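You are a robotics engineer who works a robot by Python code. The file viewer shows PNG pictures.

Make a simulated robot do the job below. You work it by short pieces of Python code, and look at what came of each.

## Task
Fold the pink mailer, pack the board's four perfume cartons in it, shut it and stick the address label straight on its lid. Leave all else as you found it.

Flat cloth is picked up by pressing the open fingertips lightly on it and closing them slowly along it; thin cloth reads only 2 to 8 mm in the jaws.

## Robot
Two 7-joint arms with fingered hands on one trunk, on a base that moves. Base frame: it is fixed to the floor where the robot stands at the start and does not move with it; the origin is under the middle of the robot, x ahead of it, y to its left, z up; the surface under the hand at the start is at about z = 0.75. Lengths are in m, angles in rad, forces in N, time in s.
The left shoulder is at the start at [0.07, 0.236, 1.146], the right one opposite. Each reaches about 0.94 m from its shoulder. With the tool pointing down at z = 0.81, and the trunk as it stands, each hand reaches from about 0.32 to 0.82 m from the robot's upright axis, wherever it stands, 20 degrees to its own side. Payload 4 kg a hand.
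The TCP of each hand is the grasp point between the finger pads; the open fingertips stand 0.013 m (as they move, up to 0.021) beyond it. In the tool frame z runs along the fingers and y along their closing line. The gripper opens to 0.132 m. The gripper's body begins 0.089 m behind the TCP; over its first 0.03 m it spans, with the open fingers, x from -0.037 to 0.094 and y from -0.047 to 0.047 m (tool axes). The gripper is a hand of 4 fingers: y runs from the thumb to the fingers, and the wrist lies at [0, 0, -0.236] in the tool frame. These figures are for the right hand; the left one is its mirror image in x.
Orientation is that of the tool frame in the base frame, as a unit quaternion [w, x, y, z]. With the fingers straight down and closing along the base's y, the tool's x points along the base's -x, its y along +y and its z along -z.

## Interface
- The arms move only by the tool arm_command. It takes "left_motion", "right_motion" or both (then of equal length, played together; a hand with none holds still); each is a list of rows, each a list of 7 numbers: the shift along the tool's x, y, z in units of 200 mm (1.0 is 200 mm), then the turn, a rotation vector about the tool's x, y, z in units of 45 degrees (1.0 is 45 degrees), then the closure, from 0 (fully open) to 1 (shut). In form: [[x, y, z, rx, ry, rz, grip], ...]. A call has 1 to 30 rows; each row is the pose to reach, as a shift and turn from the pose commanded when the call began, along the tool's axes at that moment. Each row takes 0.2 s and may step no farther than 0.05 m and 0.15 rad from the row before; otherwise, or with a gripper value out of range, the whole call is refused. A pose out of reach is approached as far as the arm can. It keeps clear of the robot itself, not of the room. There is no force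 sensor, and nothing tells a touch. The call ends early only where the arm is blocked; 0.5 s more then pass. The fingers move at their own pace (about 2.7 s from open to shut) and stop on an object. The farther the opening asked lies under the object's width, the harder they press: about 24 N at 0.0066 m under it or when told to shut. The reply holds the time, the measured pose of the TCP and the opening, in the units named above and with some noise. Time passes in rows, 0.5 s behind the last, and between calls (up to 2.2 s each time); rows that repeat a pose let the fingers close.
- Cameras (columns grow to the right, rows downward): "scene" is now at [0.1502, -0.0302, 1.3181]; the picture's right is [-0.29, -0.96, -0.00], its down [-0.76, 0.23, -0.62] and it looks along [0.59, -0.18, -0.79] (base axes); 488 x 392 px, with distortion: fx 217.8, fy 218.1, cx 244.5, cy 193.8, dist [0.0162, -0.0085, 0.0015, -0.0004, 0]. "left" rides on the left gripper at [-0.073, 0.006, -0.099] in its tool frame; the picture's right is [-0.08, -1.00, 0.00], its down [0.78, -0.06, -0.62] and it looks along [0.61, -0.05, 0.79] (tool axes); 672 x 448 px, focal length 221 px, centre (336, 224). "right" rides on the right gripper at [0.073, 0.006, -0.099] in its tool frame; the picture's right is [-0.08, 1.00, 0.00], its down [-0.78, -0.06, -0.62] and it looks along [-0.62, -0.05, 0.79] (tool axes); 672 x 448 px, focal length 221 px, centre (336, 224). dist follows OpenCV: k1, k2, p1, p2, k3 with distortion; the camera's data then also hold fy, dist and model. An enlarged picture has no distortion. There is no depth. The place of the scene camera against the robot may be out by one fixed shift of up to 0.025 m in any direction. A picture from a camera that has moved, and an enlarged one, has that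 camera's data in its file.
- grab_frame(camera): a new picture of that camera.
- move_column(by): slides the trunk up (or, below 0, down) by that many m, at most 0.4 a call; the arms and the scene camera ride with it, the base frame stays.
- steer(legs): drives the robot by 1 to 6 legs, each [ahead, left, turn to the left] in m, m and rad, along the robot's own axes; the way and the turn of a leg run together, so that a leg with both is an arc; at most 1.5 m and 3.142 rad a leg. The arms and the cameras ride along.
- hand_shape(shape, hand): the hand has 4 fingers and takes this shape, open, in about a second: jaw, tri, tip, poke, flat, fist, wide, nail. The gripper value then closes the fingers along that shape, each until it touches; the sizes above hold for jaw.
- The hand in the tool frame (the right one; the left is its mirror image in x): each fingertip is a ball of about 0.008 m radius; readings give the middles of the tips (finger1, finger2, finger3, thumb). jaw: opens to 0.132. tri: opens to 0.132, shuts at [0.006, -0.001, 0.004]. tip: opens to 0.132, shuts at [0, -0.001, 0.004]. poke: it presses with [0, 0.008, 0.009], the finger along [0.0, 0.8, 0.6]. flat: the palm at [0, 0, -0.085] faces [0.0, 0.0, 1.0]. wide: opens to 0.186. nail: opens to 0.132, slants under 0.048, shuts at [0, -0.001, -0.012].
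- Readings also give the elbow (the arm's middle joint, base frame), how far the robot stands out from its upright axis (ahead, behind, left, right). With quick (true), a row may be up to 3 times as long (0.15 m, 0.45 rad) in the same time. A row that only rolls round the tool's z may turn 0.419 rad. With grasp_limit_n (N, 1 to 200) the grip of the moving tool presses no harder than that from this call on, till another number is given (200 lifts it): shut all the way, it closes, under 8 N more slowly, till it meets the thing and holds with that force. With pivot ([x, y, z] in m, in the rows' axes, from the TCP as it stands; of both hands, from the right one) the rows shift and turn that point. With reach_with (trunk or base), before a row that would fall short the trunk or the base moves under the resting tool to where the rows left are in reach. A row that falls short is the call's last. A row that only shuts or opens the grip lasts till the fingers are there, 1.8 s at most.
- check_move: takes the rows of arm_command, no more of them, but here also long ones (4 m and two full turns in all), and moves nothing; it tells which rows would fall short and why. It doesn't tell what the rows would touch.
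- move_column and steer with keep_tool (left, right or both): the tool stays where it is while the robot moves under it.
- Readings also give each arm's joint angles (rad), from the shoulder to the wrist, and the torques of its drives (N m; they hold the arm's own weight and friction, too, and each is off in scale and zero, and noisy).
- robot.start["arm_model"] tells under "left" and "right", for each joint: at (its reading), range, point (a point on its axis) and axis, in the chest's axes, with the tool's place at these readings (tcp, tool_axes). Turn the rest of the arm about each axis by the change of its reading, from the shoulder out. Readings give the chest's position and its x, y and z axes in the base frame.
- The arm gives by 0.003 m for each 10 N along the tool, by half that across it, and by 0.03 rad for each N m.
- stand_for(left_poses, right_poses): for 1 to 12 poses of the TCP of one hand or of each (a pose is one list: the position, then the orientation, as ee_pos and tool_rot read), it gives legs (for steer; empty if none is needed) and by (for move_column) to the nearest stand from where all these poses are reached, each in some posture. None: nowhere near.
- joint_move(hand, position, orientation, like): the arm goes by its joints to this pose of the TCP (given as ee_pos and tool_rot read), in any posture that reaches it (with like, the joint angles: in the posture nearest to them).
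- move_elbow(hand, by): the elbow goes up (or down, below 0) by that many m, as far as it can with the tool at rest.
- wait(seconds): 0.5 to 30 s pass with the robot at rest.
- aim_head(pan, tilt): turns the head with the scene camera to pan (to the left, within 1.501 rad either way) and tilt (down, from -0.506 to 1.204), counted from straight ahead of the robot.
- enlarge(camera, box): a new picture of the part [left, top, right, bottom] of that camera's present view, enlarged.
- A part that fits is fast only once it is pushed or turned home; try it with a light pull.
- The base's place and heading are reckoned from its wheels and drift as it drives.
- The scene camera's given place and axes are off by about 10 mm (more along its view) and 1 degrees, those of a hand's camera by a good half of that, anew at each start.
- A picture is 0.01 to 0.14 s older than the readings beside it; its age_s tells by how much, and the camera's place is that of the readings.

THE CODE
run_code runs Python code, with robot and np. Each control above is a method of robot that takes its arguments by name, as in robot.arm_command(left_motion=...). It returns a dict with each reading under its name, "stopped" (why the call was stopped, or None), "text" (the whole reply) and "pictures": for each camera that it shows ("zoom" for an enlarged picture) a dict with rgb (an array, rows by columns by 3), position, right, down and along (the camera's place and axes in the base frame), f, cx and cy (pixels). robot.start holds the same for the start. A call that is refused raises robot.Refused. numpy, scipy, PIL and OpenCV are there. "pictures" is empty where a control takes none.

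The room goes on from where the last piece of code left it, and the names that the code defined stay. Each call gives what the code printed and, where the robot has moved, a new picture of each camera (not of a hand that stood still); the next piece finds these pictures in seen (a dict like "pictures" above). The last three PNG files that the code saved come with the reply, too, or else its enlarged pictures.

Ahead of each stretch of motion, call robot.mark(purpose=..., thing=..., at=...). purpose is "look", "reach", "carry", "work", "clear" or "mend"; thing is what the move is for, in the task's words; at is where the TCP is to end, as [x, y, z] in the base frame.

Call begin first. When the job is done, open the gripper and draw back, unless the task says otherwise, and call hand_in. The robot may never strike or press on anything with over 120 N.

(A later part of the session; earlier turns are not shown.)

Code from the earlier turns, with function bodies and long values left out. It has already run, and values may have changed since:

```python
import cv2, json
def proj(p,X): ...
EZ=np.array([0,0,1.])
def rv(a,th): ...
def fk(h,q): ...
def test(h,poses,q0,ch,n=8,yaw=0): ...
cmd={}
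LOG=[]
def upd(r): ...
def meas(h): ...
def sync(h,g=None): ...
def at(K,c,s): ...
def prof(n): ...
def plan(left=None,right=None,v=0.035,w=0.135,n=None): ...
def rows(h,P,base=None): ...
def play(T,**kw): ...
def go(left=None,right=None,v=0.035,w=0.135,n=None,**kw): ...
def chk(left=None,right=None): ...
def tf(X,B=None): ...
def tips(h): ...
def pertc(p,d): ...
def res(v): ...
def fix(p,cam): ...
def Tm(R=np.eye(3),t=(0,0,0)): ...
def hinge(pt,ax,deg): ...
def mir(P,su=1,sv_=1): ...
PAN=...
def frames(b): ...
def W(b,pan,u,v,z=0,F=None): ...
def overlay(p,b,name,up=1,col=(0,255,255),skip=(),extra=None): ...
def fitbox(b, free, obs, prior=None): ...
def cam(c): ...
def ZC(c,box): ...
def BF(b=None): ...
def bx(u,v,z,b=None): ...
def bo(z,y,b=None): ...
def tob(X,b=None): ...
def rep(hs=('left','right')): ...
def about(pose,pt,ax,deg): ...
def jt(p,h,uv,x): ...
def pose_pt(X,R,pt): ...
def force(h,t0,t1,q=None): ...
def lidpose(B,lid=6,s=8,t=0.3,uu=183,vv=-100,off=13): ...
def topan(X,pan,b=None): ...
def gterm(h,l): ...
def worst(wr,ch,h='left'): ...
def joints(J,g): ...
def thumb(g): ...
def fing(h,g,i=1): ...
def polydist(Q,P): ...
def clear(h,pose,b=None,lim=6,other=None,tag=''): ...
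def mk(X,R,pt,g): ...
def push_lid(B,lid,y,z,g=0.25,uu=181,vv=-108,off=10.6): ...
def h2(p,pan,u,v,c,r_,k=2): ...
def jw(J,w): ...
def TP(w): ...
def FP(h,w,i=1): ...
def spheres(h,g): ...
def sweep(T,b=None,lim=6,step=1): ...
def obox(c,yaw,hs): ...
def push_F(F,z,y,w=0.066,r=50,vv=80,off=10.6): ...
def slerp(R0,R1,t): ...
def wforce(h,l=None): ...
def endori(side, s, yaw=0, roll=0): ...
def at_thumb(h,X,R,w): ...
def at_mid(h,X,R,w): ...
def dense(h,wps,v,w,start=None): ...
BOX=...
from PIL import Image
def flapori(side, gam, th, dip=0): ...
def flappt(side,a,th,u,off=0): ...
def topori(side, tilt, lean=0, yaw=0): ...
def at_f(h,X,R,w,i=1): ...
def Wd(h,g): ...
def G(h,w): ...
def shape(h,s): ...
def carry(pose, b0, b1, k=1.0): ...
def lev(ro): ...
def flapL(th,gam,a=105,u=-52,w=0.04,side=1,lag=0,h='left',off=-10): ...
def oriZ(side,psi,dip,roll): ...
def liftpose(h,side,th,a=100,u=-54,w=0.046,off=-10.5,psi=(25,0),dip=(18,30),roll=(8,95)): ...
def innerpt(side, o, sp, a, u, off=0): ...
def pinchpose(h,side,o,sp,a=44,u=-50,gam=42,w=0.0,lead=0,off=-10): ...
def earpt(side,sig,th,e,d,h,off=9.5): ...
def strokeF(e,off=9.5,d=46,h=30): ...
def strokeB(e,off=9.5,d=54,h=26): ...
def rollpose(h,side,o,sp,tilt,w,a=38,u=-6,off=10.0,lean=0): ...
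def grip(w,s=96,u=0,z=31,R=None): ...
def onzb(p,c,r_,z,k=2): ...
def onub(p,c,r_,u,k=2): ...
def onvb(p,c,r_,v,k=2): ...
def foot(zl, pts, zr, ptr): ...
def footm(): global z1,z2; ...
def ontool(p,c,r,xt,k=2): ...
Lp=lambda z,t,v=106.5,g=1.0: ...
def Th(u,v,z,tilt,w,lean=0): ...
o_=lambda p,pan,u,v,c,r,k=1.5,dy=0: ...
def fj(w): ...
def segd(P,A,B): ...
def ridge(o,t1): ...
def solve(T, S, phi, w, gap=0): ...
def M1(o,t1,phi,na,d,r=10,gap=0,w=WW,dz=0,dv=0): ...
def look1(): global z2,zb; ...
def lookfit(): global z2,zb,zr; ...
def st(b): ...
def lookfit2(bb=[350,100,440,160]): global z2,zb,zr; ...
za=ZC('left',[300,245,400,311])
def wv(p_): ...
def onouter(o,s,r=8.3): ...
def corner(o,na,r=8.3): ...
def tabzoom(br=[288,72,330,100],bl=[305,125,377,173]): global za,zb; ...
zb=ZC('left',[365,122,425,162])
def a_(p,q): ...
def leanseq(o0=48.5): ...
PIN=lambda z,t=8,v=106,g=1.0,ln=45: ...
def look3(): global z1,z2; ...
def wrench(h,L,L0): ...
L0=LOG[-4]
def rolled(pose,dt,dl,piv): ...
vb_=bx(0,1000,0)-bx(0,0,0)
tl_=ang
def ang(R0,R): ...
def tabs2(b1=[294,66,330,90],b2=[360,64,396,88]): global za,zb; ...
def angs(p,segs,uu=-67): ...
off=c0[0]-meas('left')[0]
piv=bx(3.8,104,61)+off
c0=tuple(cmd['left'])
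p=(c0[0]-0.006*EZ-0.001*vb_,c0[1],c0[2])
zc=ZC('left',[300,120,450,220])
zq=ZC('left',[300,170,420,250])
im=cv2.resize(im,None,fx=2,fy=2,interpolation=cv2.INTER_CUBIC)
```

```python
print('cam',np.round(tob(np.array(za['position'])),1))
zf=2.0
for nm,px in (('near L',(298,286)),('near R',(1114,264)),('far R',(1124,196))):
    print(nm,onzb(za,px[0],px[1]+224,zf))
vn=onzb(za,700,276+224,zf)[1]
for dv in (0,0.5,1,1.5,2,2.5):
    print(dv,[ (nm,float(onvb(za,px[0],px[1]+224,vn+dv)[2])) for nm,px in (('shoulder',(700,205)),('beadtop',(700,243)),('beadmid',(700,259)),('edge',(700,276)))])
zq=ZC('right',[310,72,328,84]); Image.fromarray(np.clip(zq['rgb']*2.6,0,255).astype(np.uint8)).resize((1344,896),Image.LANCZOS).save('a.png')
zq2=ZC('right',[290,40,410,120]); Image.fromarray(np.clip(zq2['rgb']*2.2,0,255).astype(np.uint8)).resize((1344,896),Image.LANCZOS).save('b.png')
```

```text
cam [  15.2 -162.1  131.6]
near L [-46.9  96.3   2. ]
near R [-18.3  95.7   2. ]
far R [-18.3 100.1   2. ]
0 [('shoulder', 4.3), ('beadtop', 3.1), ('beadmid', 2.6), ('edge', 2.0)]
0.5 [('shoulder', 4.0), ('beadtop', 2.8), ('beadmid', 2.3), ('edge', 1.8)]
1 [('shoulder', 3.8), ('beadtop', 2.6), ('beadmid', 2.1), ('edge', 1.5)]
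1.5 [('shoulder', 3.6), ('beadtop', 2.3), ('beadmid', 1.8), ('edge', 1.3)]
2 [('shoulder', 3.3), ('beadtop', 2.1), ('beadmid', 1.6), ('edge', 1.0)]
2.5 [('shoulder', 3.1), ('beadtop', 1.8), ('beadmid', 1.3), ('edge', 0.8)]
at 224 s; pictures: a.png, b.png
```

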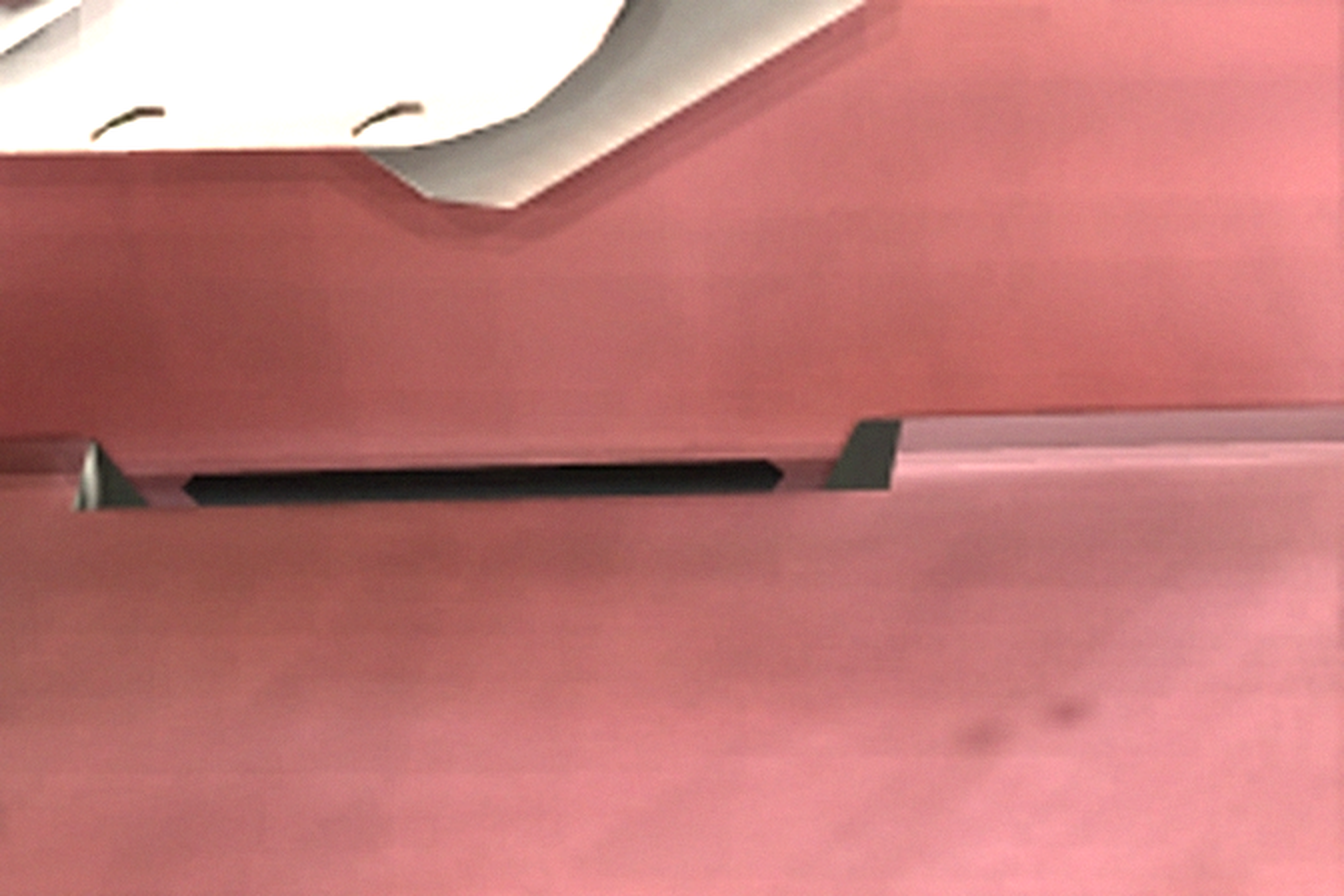

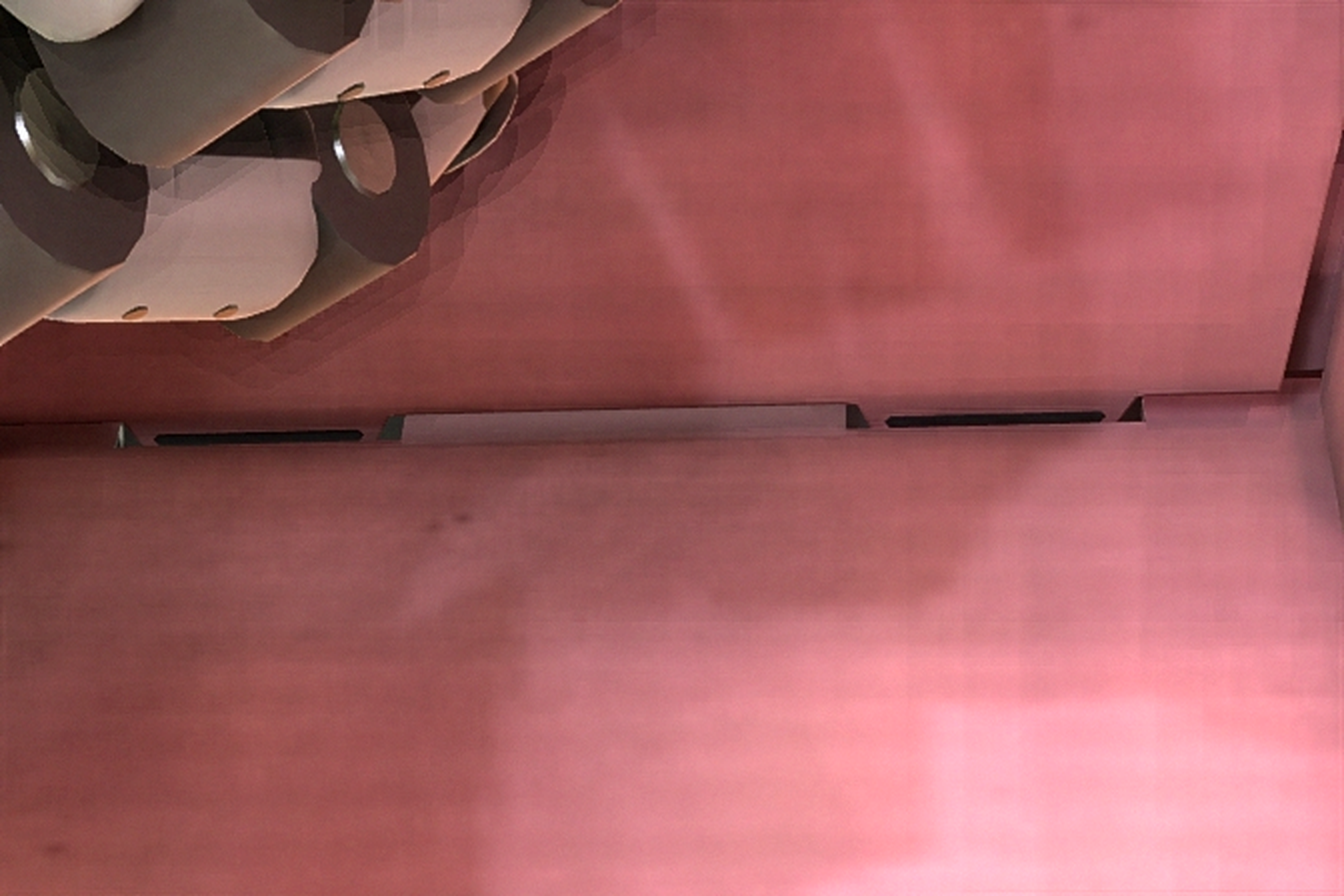

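```python
c0=tuple(cmd['left'])
g1=G('left',0.034)
pa=(bx(2,99.5,51),c0[1],G('left',0.022))
pb=(bx(2,100,64),topori(1,-32,38),g1)
robot.mark(purpose='clear',thing='pink mailer: left side wall',at=[float(x) for x in pb[0]])
r=go(left=[pa,pb],n=8,grasp_limit_n=6)
rep(['left']); print(wrench('left',LOG[-1],L0)); tabs2()
zc=ZC('left',[280,120,430,220]); Image.fromarray(np.clip(zc['rgb']*2.4,0,255).astype(np.uint8)).resize((1344,896),Image.LANCZOS).save('l.png')
```

```text
left t=226.0 tcp(box) [  2.1 101.6  64.9] err [0.3 1.6 0.9] rot [0.02 0.33 0.11] w 0.0337 elb [0.218 0.334 1.169] q [ 0.87  0.96 -2.1   2.01  0.93 -1.25 -1.04]
   tool [[-22.7, 24.9, 4.4], [-0.2, 23.7, 4.9], [22.0, 23.8, 5.1], [0.0, -27.2, 4.5]]
   box [[-13.2, 89.7, 37.0], [4.9, 83.6, 48.9], [22.6, 76.4, 60.3], [4.9, 126.6, 76.3]] tq [12.2, 7.66, 6.64, 5.56, 0.89, 0.33, 0.27]
(array([-4.7,  3. , -1.8]), array([-0.73, -1.26, -1.39]), array([ 0.6, -0.9, -3.2]), array([ 2.41, -1.89, -0.26, -0.04, -0.34, -0.63, -0.02]))
at 226 s; pictures: scene, left, a.png, l.png
```

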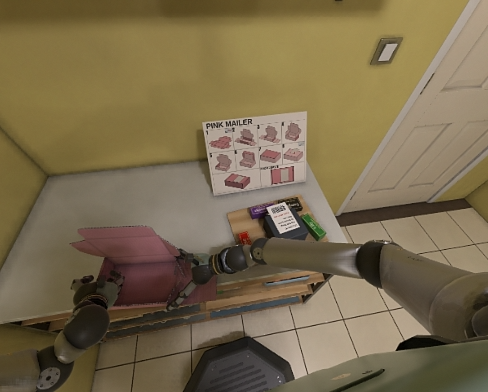

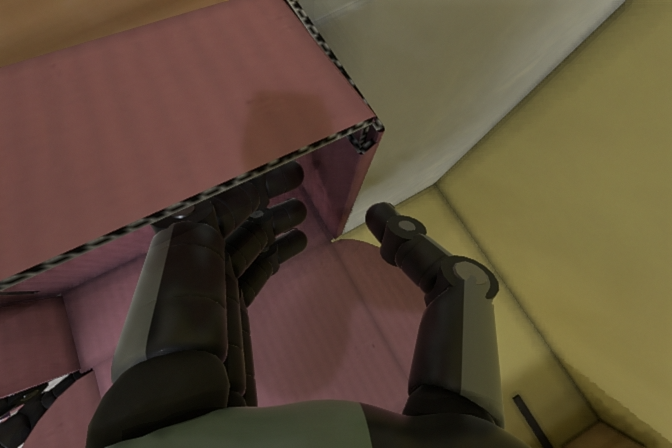

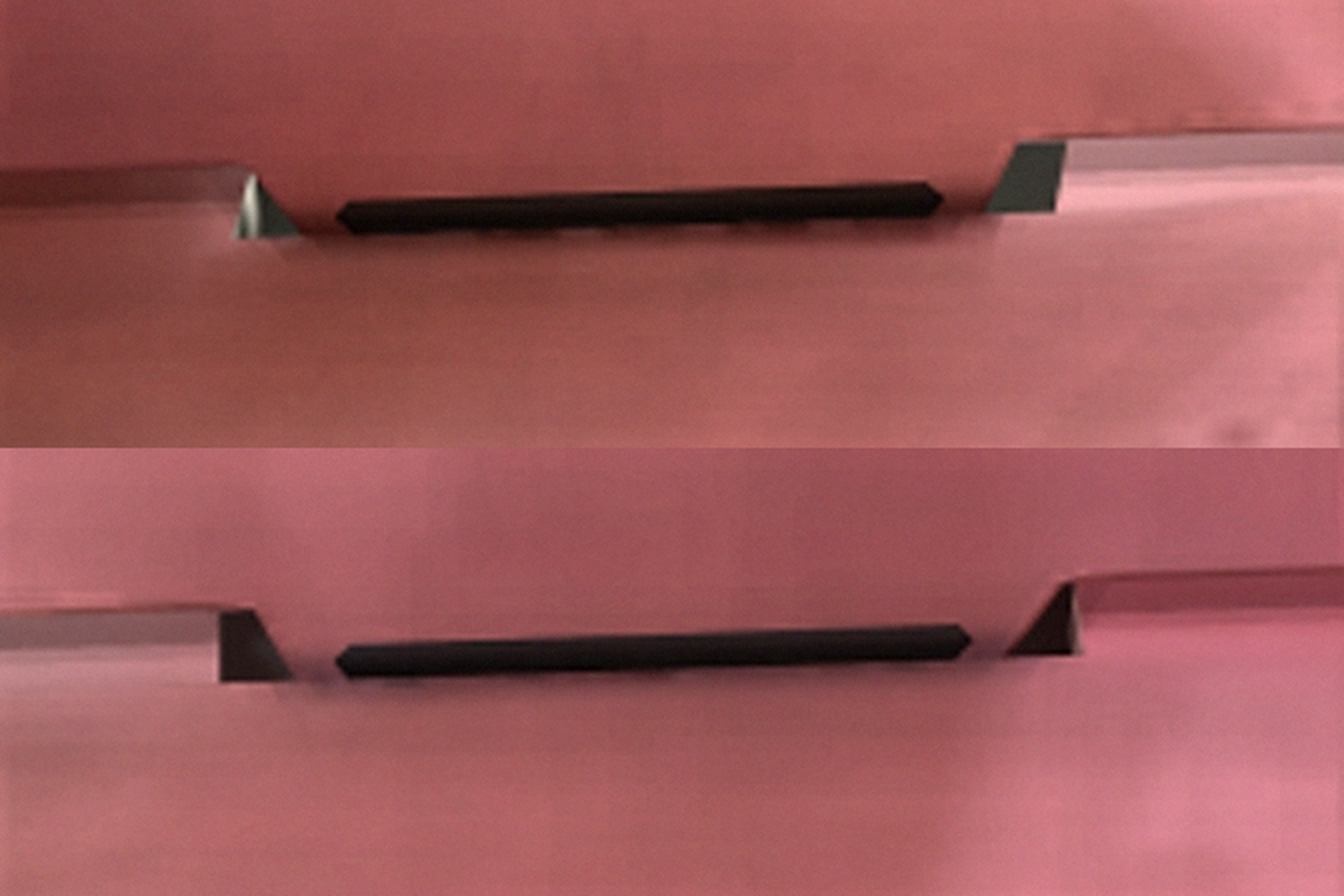

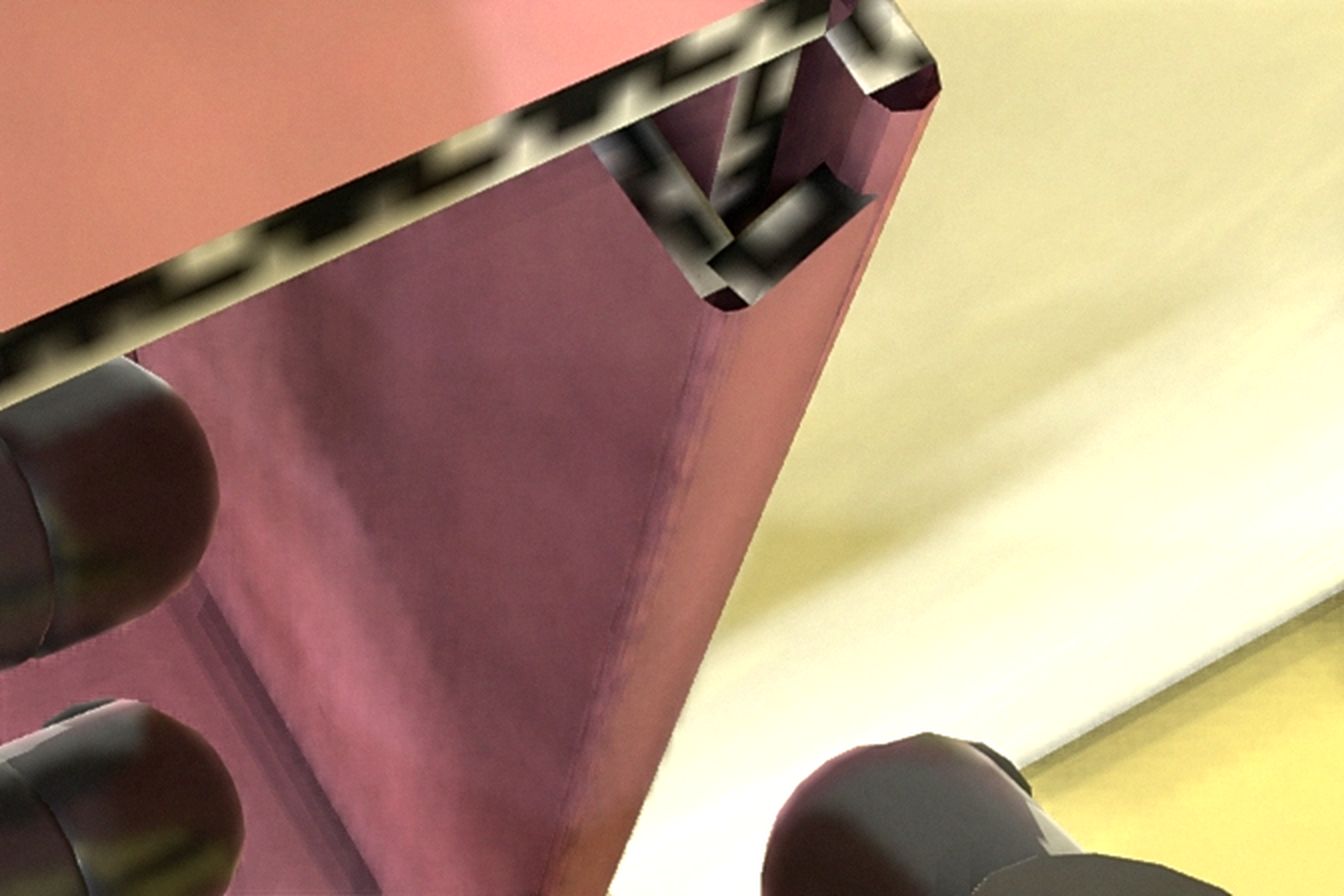

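```python
print(PAN)
zq=ZC('left',[200,90,470,270]); Image.fromarray(np.clip(zq['rgb']*2.2,0,255).astype(np.uint8)).resize((1344,896),Image.LANCZOS).save('l.png')
zr=cam('right'); Image.fromarray(np.clip(zr['rgb']*1.8,0,255).astype(np.uint8)).resize((1344,896),Image.LANCZOS).save('r.png')
angs(zc,{'spO':((877,197),(750,306)),'spI':((826,162),(706,263)),'inn':((590,145),(703,298)),'front':((770,0),(0,332))},uu=-69)
```

```text
{'base': (None, None, None, [(-69, -108), (69, -108), (69, 108), (-69, 108)]), 'F': ('base', (-69, 0), (0, 1, 0), [(-69, -105.3), (-132, -105.3), (-132, -11), (-121, 0), (-132, 11), (-132, 105.3), (-69, 105.3)]), 'B': ('base', (69, 0), (0, -1, 0), [(69, -105.3), (131.5, -105.3), (131.5, 105.3), (69, 105.3)]), 'lid': ('B', (131.5, 0), (0, -1, 0), [(131.5, -97.5), (266, -97.5), (266, 97.5), (131.5, 97.5)]), 'tuck': ('lid', (266, 0), (0, -1, 0), [(266, -92.5), (305, -92.5), (317, -86), (323, -73), (323, 73), (317, 86), (305, 92.5), (266, 92.5)]), 'eFL': ('F', (0, 105.3), (1, 0, 0), [(-72, 105.3), (-129.5, 105.3), (-127.6, 145), (-114, 170), (-76, 170), (-72, 166)]), 'eBL': ('B', (0, 105.3), (1, 0, 0), [(72, 105.3), (129.5, 105.3), (127.6, 145), (114, 170), (76, 170), (72, 166)]), 'dL': ('lid', (0, 97.5), (1, 0, 0), [(132, 97.5), (135, 108), (143, 119), (158, 132), (189, 151.5), (240, 151.5), (259, 97.5)]), 'oL': ('base', (0, 108), (1, 0, 0), [(-68, 108), (-70.5, 114), (-70.5, 172.2), (70.5, 172.2), (70.5, 114), (68, 108)]), 'sL': ('oL', (0, 172.2), (1, 0, 0), [(-66.5, 172.2), (-66.3, 178), (66.3, 178), (66.5, 172.2)]), 'iL': ('sL', (0, 178), (1, 0, 0), [(-66.3, 178), (-63.3, 239.2), (-50, 239.2), (-48, 242.3), (-25, 242.3), (-23, 239.2), (23, 239.2), (25, 242.3), (48, 242.3), (50, 239.2), (63.3, 239.2), (66.3, 178)]), 'slotL1': ('base', (0, 0), (1, 0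, 0), [(22, 99.7), (51, 99.7), (51, 104), (22, 104)]), 'slotL-1': ('base', (0, 0), (1, 0, 0), [(-22, 99.7), (-51, 99.7), (-51, 104), (-22, 104)]), 'eFR': ('F', (0, -105.3), (-1, 0, 0), [(-72, -105.3), (-129.5, -105.3), (-127.6, -145), (-114, -170), (-76, -170), (-72, -166)]), 'eBR': ('B', (0, -105.3), (-1, 0, 0), [(72, -105.3), (129.5, -105.3), (127.6, -145), (114, -170), (76, -170), (72, -166)]), 'dR': ('lid', (0, -97.5), (-1, 0, 0), [(132, -97.5), (135, -108), (143, -119), (158, -132), (189, -151.5), (240, -151.5), (259, -97.5)]), 'oR': ('base', (0, -108), (-1, 0, 0), [(-68, -108), (-70.5, -114), (-70.5, -172.2), (70.5, -172.2), (70.5, -114), (68, -108)]), 'sR': ('oR', (0, -172.2), (-1, 0, 0), [(-66.5, -172.2), (-66.3, -178), (66.3, -178), (66.5, -172.2)]), 'iR': ('sR', (0, -178), (-1, 0, 0), [(-66.3, -178), (-63.3, -239.2), (-50, -239.2), (-48, -242.3), (-25, -242.3), (-23, -239.2), (23, -239.2), (25, -242.3), (48, -242.3), (50, -239.2), (63.3, -239.2), (66.3, -178)]), 'slotR1': ('base', (0, 0), (1, 0, 0), [(22, -99.7), (51, -99.7), (51, -104), (22, -104)]), 'slotR-1': ('base', (0, 0), (1, 0, 0), [(-22, -99.7), (-51, -99.7), (-51, -104), (-22, -104)])}
spO [108.2  65.7] [103.1  67.1] ang 15.4 len 5.29
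spI [107.5  64. ] [102.6  65.3] ang 14.9 len 5.07
inn [101.6  60.4] [102.   66.2] ang 93.9 len 5.81
front [108.9  58.5] [83.9 58.1] ang -0.9 len 25.00
at 226 s; pictures: l.png, r.png
```

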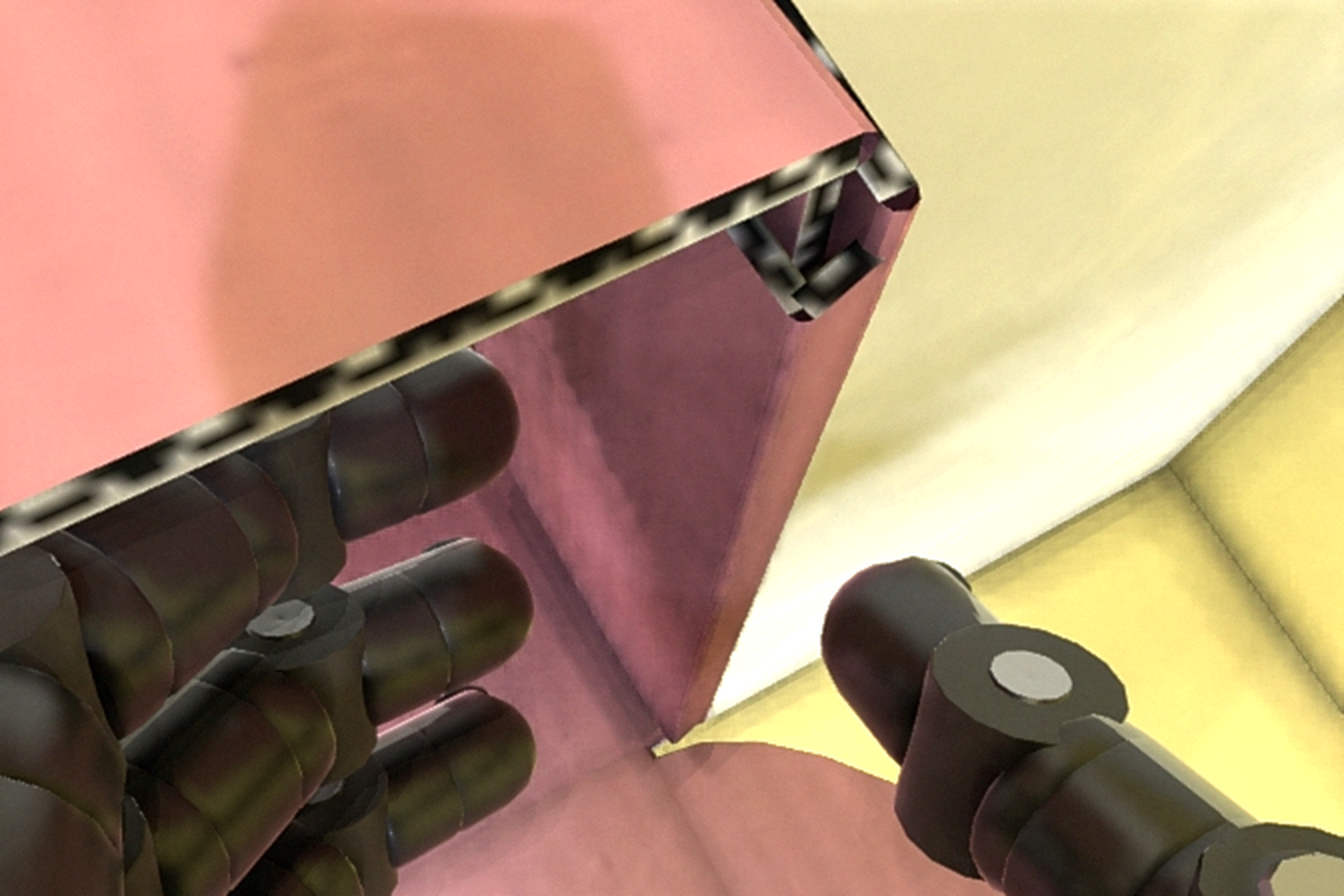

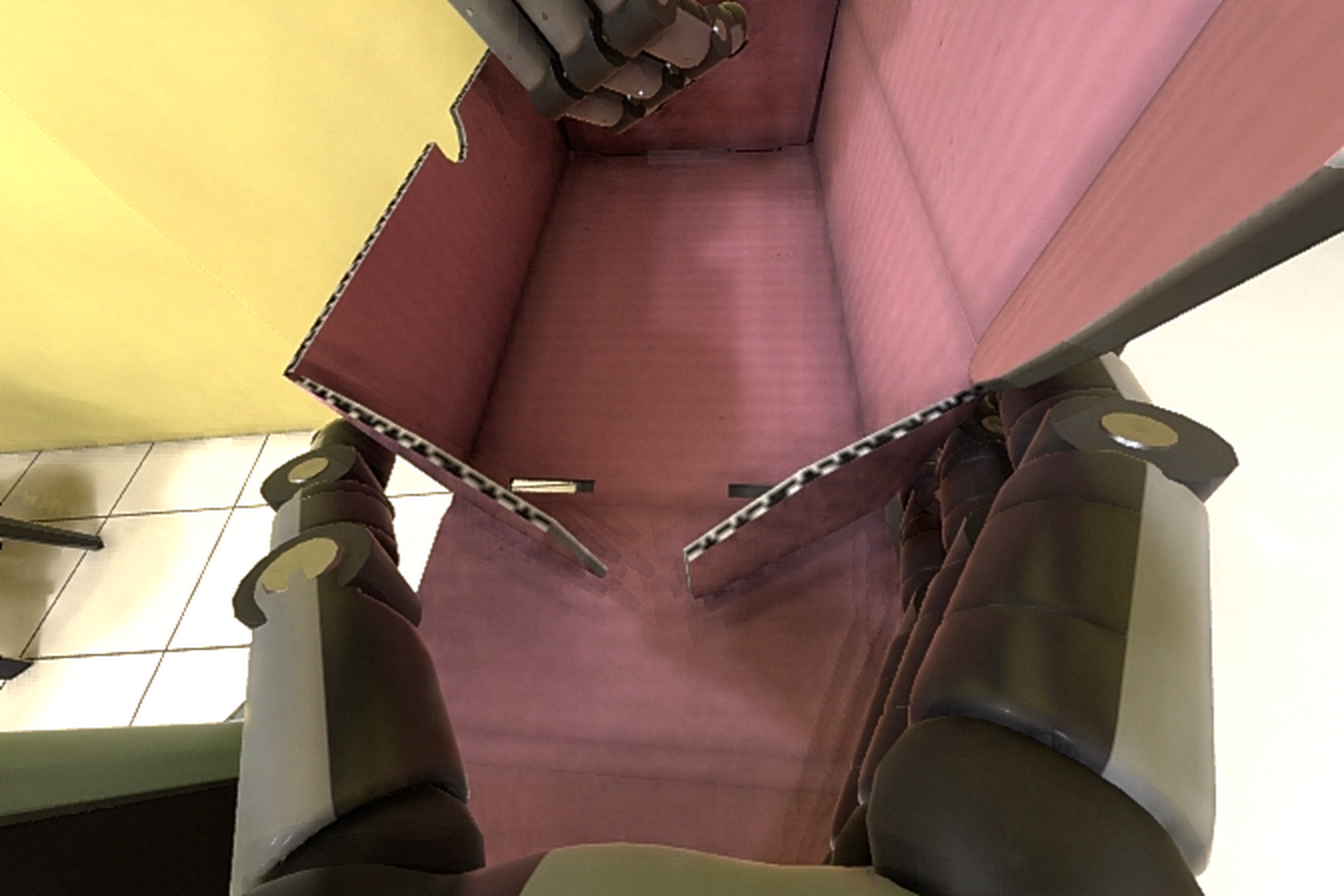

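```python
b=dict(BOX,oL=90,sL=75,iL=103,F=87,B=90)
obsL=[o_(zq,'sL',-66.3,178,800,305,2),o_(zq,'sL',66.3,178,675,735,2),o_(zq,'sL',-66.5,172.2,868,255,2),o_(zq,'oL',-70.5,172.2,897,196,2),o_(zq,'F',-132,105.3,866,150,2)]
obsR=[o_(zr,'base',-51,-99.7,512,479,2),o_(zr,'base',-22,-99.7,594,480,2),o_(zr,'base',22,-99.7,728,484,2),o_(zr,'F',-132,-105.3,290,374,2),o_(zr,'B',131.5,-105.3,1000,385,2),o_(zr,'F',-132,-11,431,145,2),o_(zr,'F',-132,11,452,109,2),
      o_(za,'base',-51,99.7,236,238+224,2),o_(za,'base',-22,99.7,1054,212+224,2),o_(zb,'base',22,99.7,220,682-448+224,2),o_(zb,'base',51,99.7,1082,654-448+224,2)]
bR=fitbox(b,['u','v','yaw','F','B'],obsR)
bL=fitbox(dict(b,F=bR['F']),['u','v','yaw','z','F'],obsL)
zs=ZC('scene',[40,200,220,344]); overlay(zs,bR,'s.png',2)
overlay(zr,bR,'r.png',2)
```

```text
{'u': -162.7, 'v': -54.2, 'yaw': -6.3, 'F': 83.0, 'B': 87.4} res [2.  1.3 1.5 1.8 3.7 1.4 0.1 3.2 2.3 1.5 2.7]
{'u': -162.3, 'v': -55.5, 'yaw': -6.0, 'z': -1.1, 'F': 83.8} res [ 2.4  1.4  5.9 10.2  1.3]
at 226 s; pictures: s.png, r.png
```

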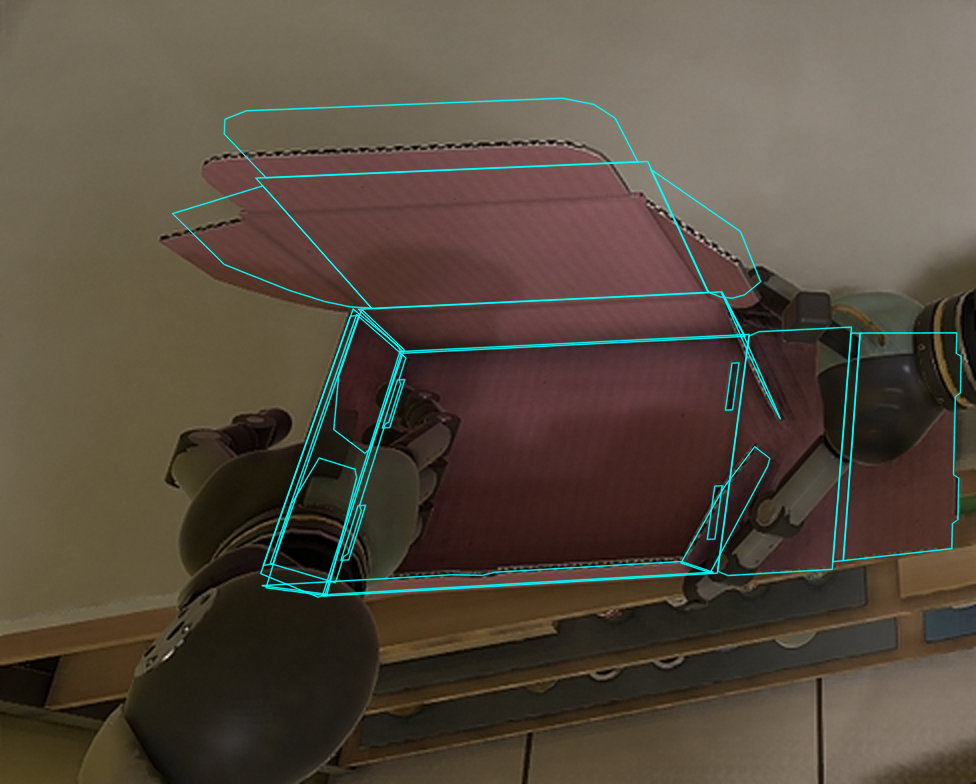

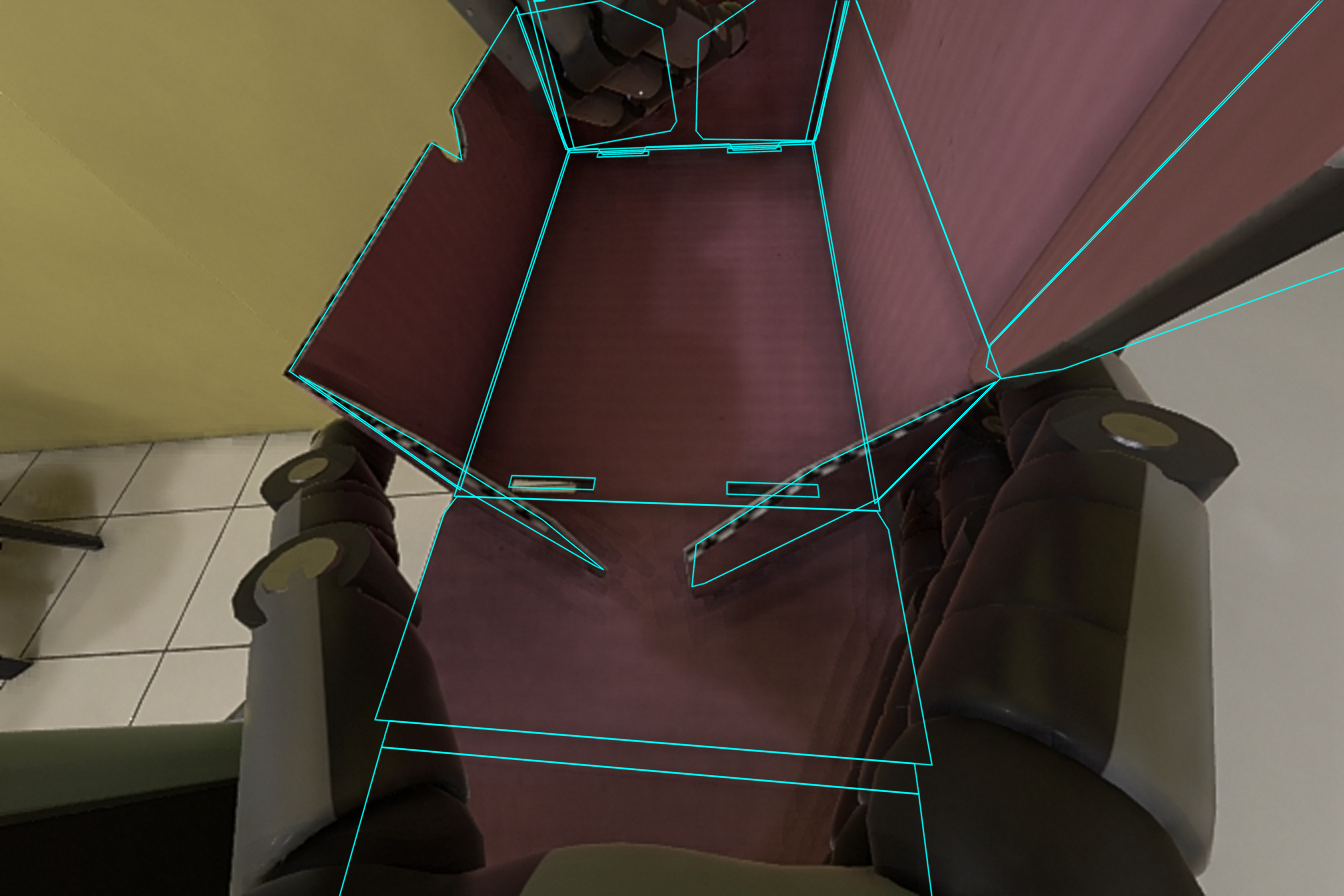

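```python
BOX.update(u=-162.4,v=-55.2,yaw=-6.1,F=83.5,B=88,oL=90,sL=75,iL=103,lid=9)
w_=0.034
P1=Th(-6,112,86,-12,w_,30); P2=Th(-8,102,80,2,w_,24); P3=Th(-8,102,73,2,w_,24); P4=Th(-8,99.5,59,2,w_,24)
for P in (P1,P2,P4): wv(P)
robot.mark(purpose='work',thing='pink mailer: left side wall',at=[float(x) for x in P4[0]])
r=go(left=[P1,P2,P3+(0.012,)],grasp_limit_n=200)
rep(['left']); Lf=LOG[-1]
zc=ZC('left',[300,130,450,230]); Image.fromarray(np.clip(zc['rgb']*2.4,0,255).astype(np.uint8)).resize((1344,896),Image.LANCZOS).save('l.png'); tabs2()
```

```text
left t=227.8 tcp(box) [-11.   75.7  81.2] err [-1.3  0.7  3.6] rot [0.16 0.21 0.26] w 0.0338 elb [0.141 0.375 1.191] q [ 0.46  1.18 -0.99  2.06 -0.8  -0.65  0.19]
   tool [[-22.7, 24.9, 4.4], [0.1, 24.8, 5.2], [22.9, 25.4, 5.4], [-0.5, -25.9, 3.1]]
   box [[-29.9, 50.3, 68.8], [-8.7, 50.8, 77.3], [12.3, 50.6, 86.3], [-10.3, 101.5, 77.3]] tq [10.12, 10.92, 6.46, 4.01, 0.13, 0.46, 0.33]
at 228 s; pictures: scene, left, l.png, a.png
```

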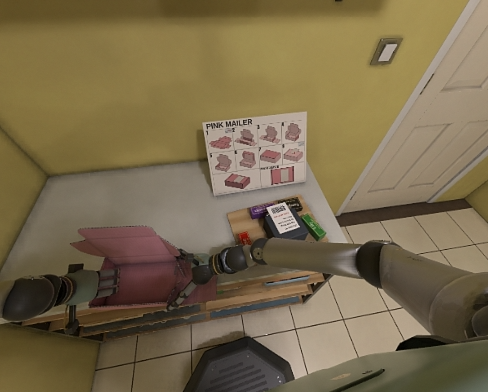

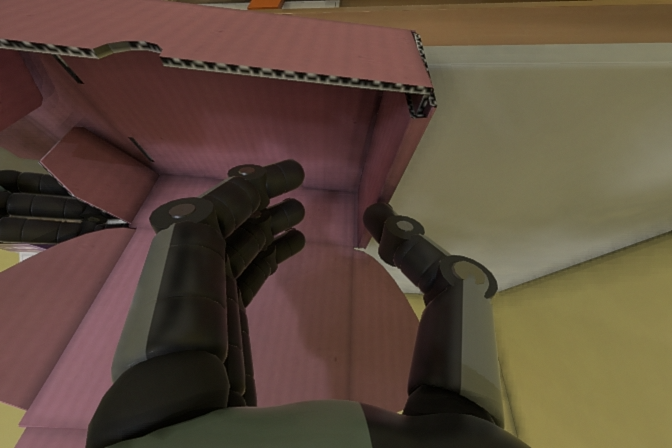

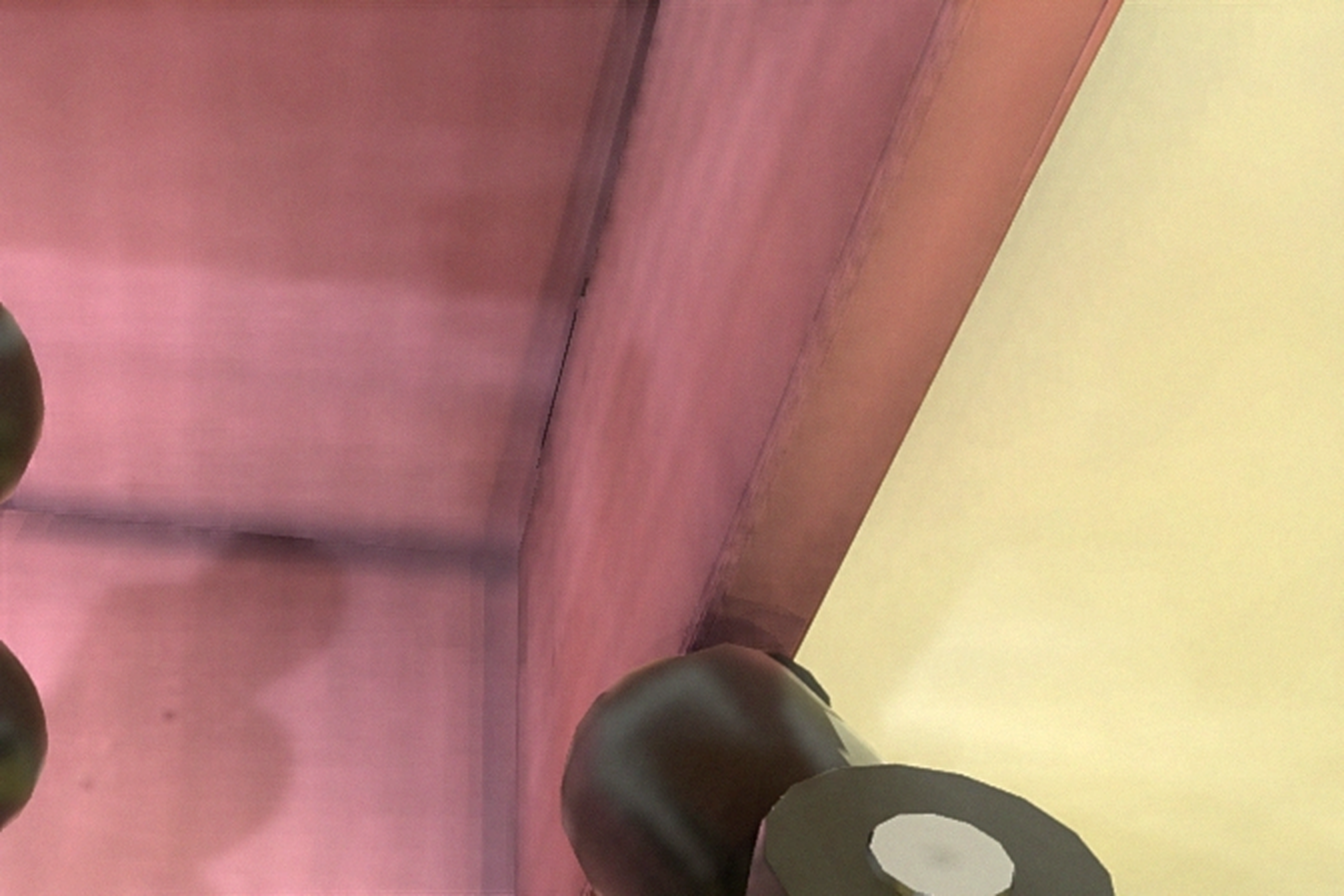

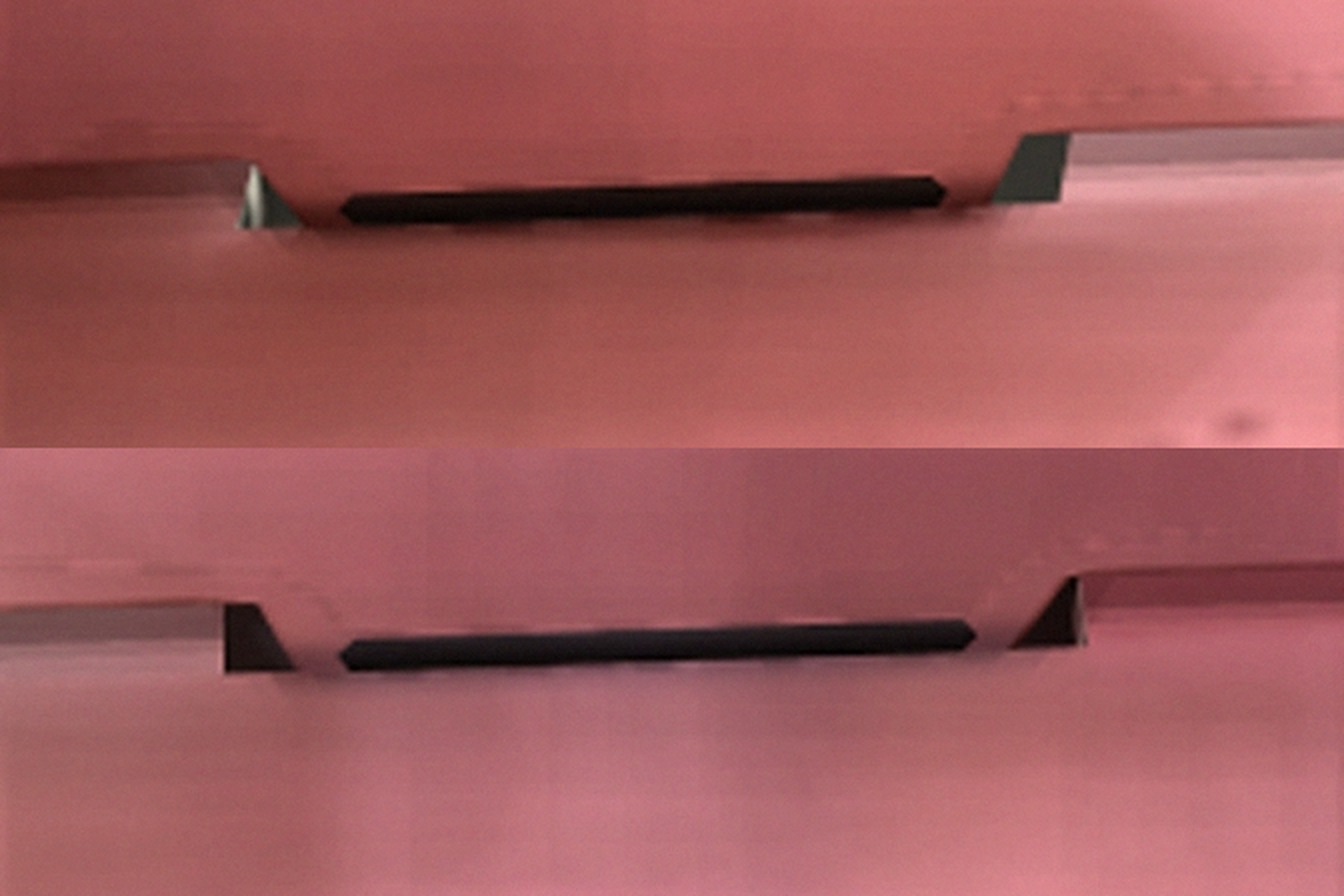

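```python
P4=Th(-7,100.5,63,2,w_,24)
r=go(left=[P4],n=3)
rep(['left']); print(wrench('left',LOG[-1],Lf))
zc=ZC('left',[360,70,480,150]); Image.fromarray(np.clip(zc['rgb']*2.4,0,255).astype(np.uint8)).resize((1344,896),Image.LANCZOS).save('l.png'); tabs2()
```

```text
left t=228.9 tcp(box) [-10.9  75.3  79.5] err [-2.1  1.9 11.9] rot [ 1.17 -0.25  0.48] w 0.0354 elb [0.145 0.375 1.188] q [ 0.45  1.16 -0.99  2.05 -0.79 -0.68  0.18]
   tool [[-22.7, 24.9, 4.4], [0.1, 24.8, 5.2], [22.9, 25.4, 5.4], [0.0, -25.8, 1.3]]
   box [[-29.6, 50.1, 66.6], [-8.5, 50.5, 75.1], [12.4, 50.2, 84.3], [-10.6, 101.1, 77.9]] tq [4.56, 6.64, 1.91, 0.46, -0.19, 1.47, 0.46]
(array([-8.6,  2.4, 22.4]), array([ 0.46, -0.22,  0.07]), array([-8.6,  3.6, 23. ]), array([-0.38,  0.25,  0.42, -0.24, -0.03,  0.18,  0.13]))
at 229 s; pictures: scene, l.png, a.png
```

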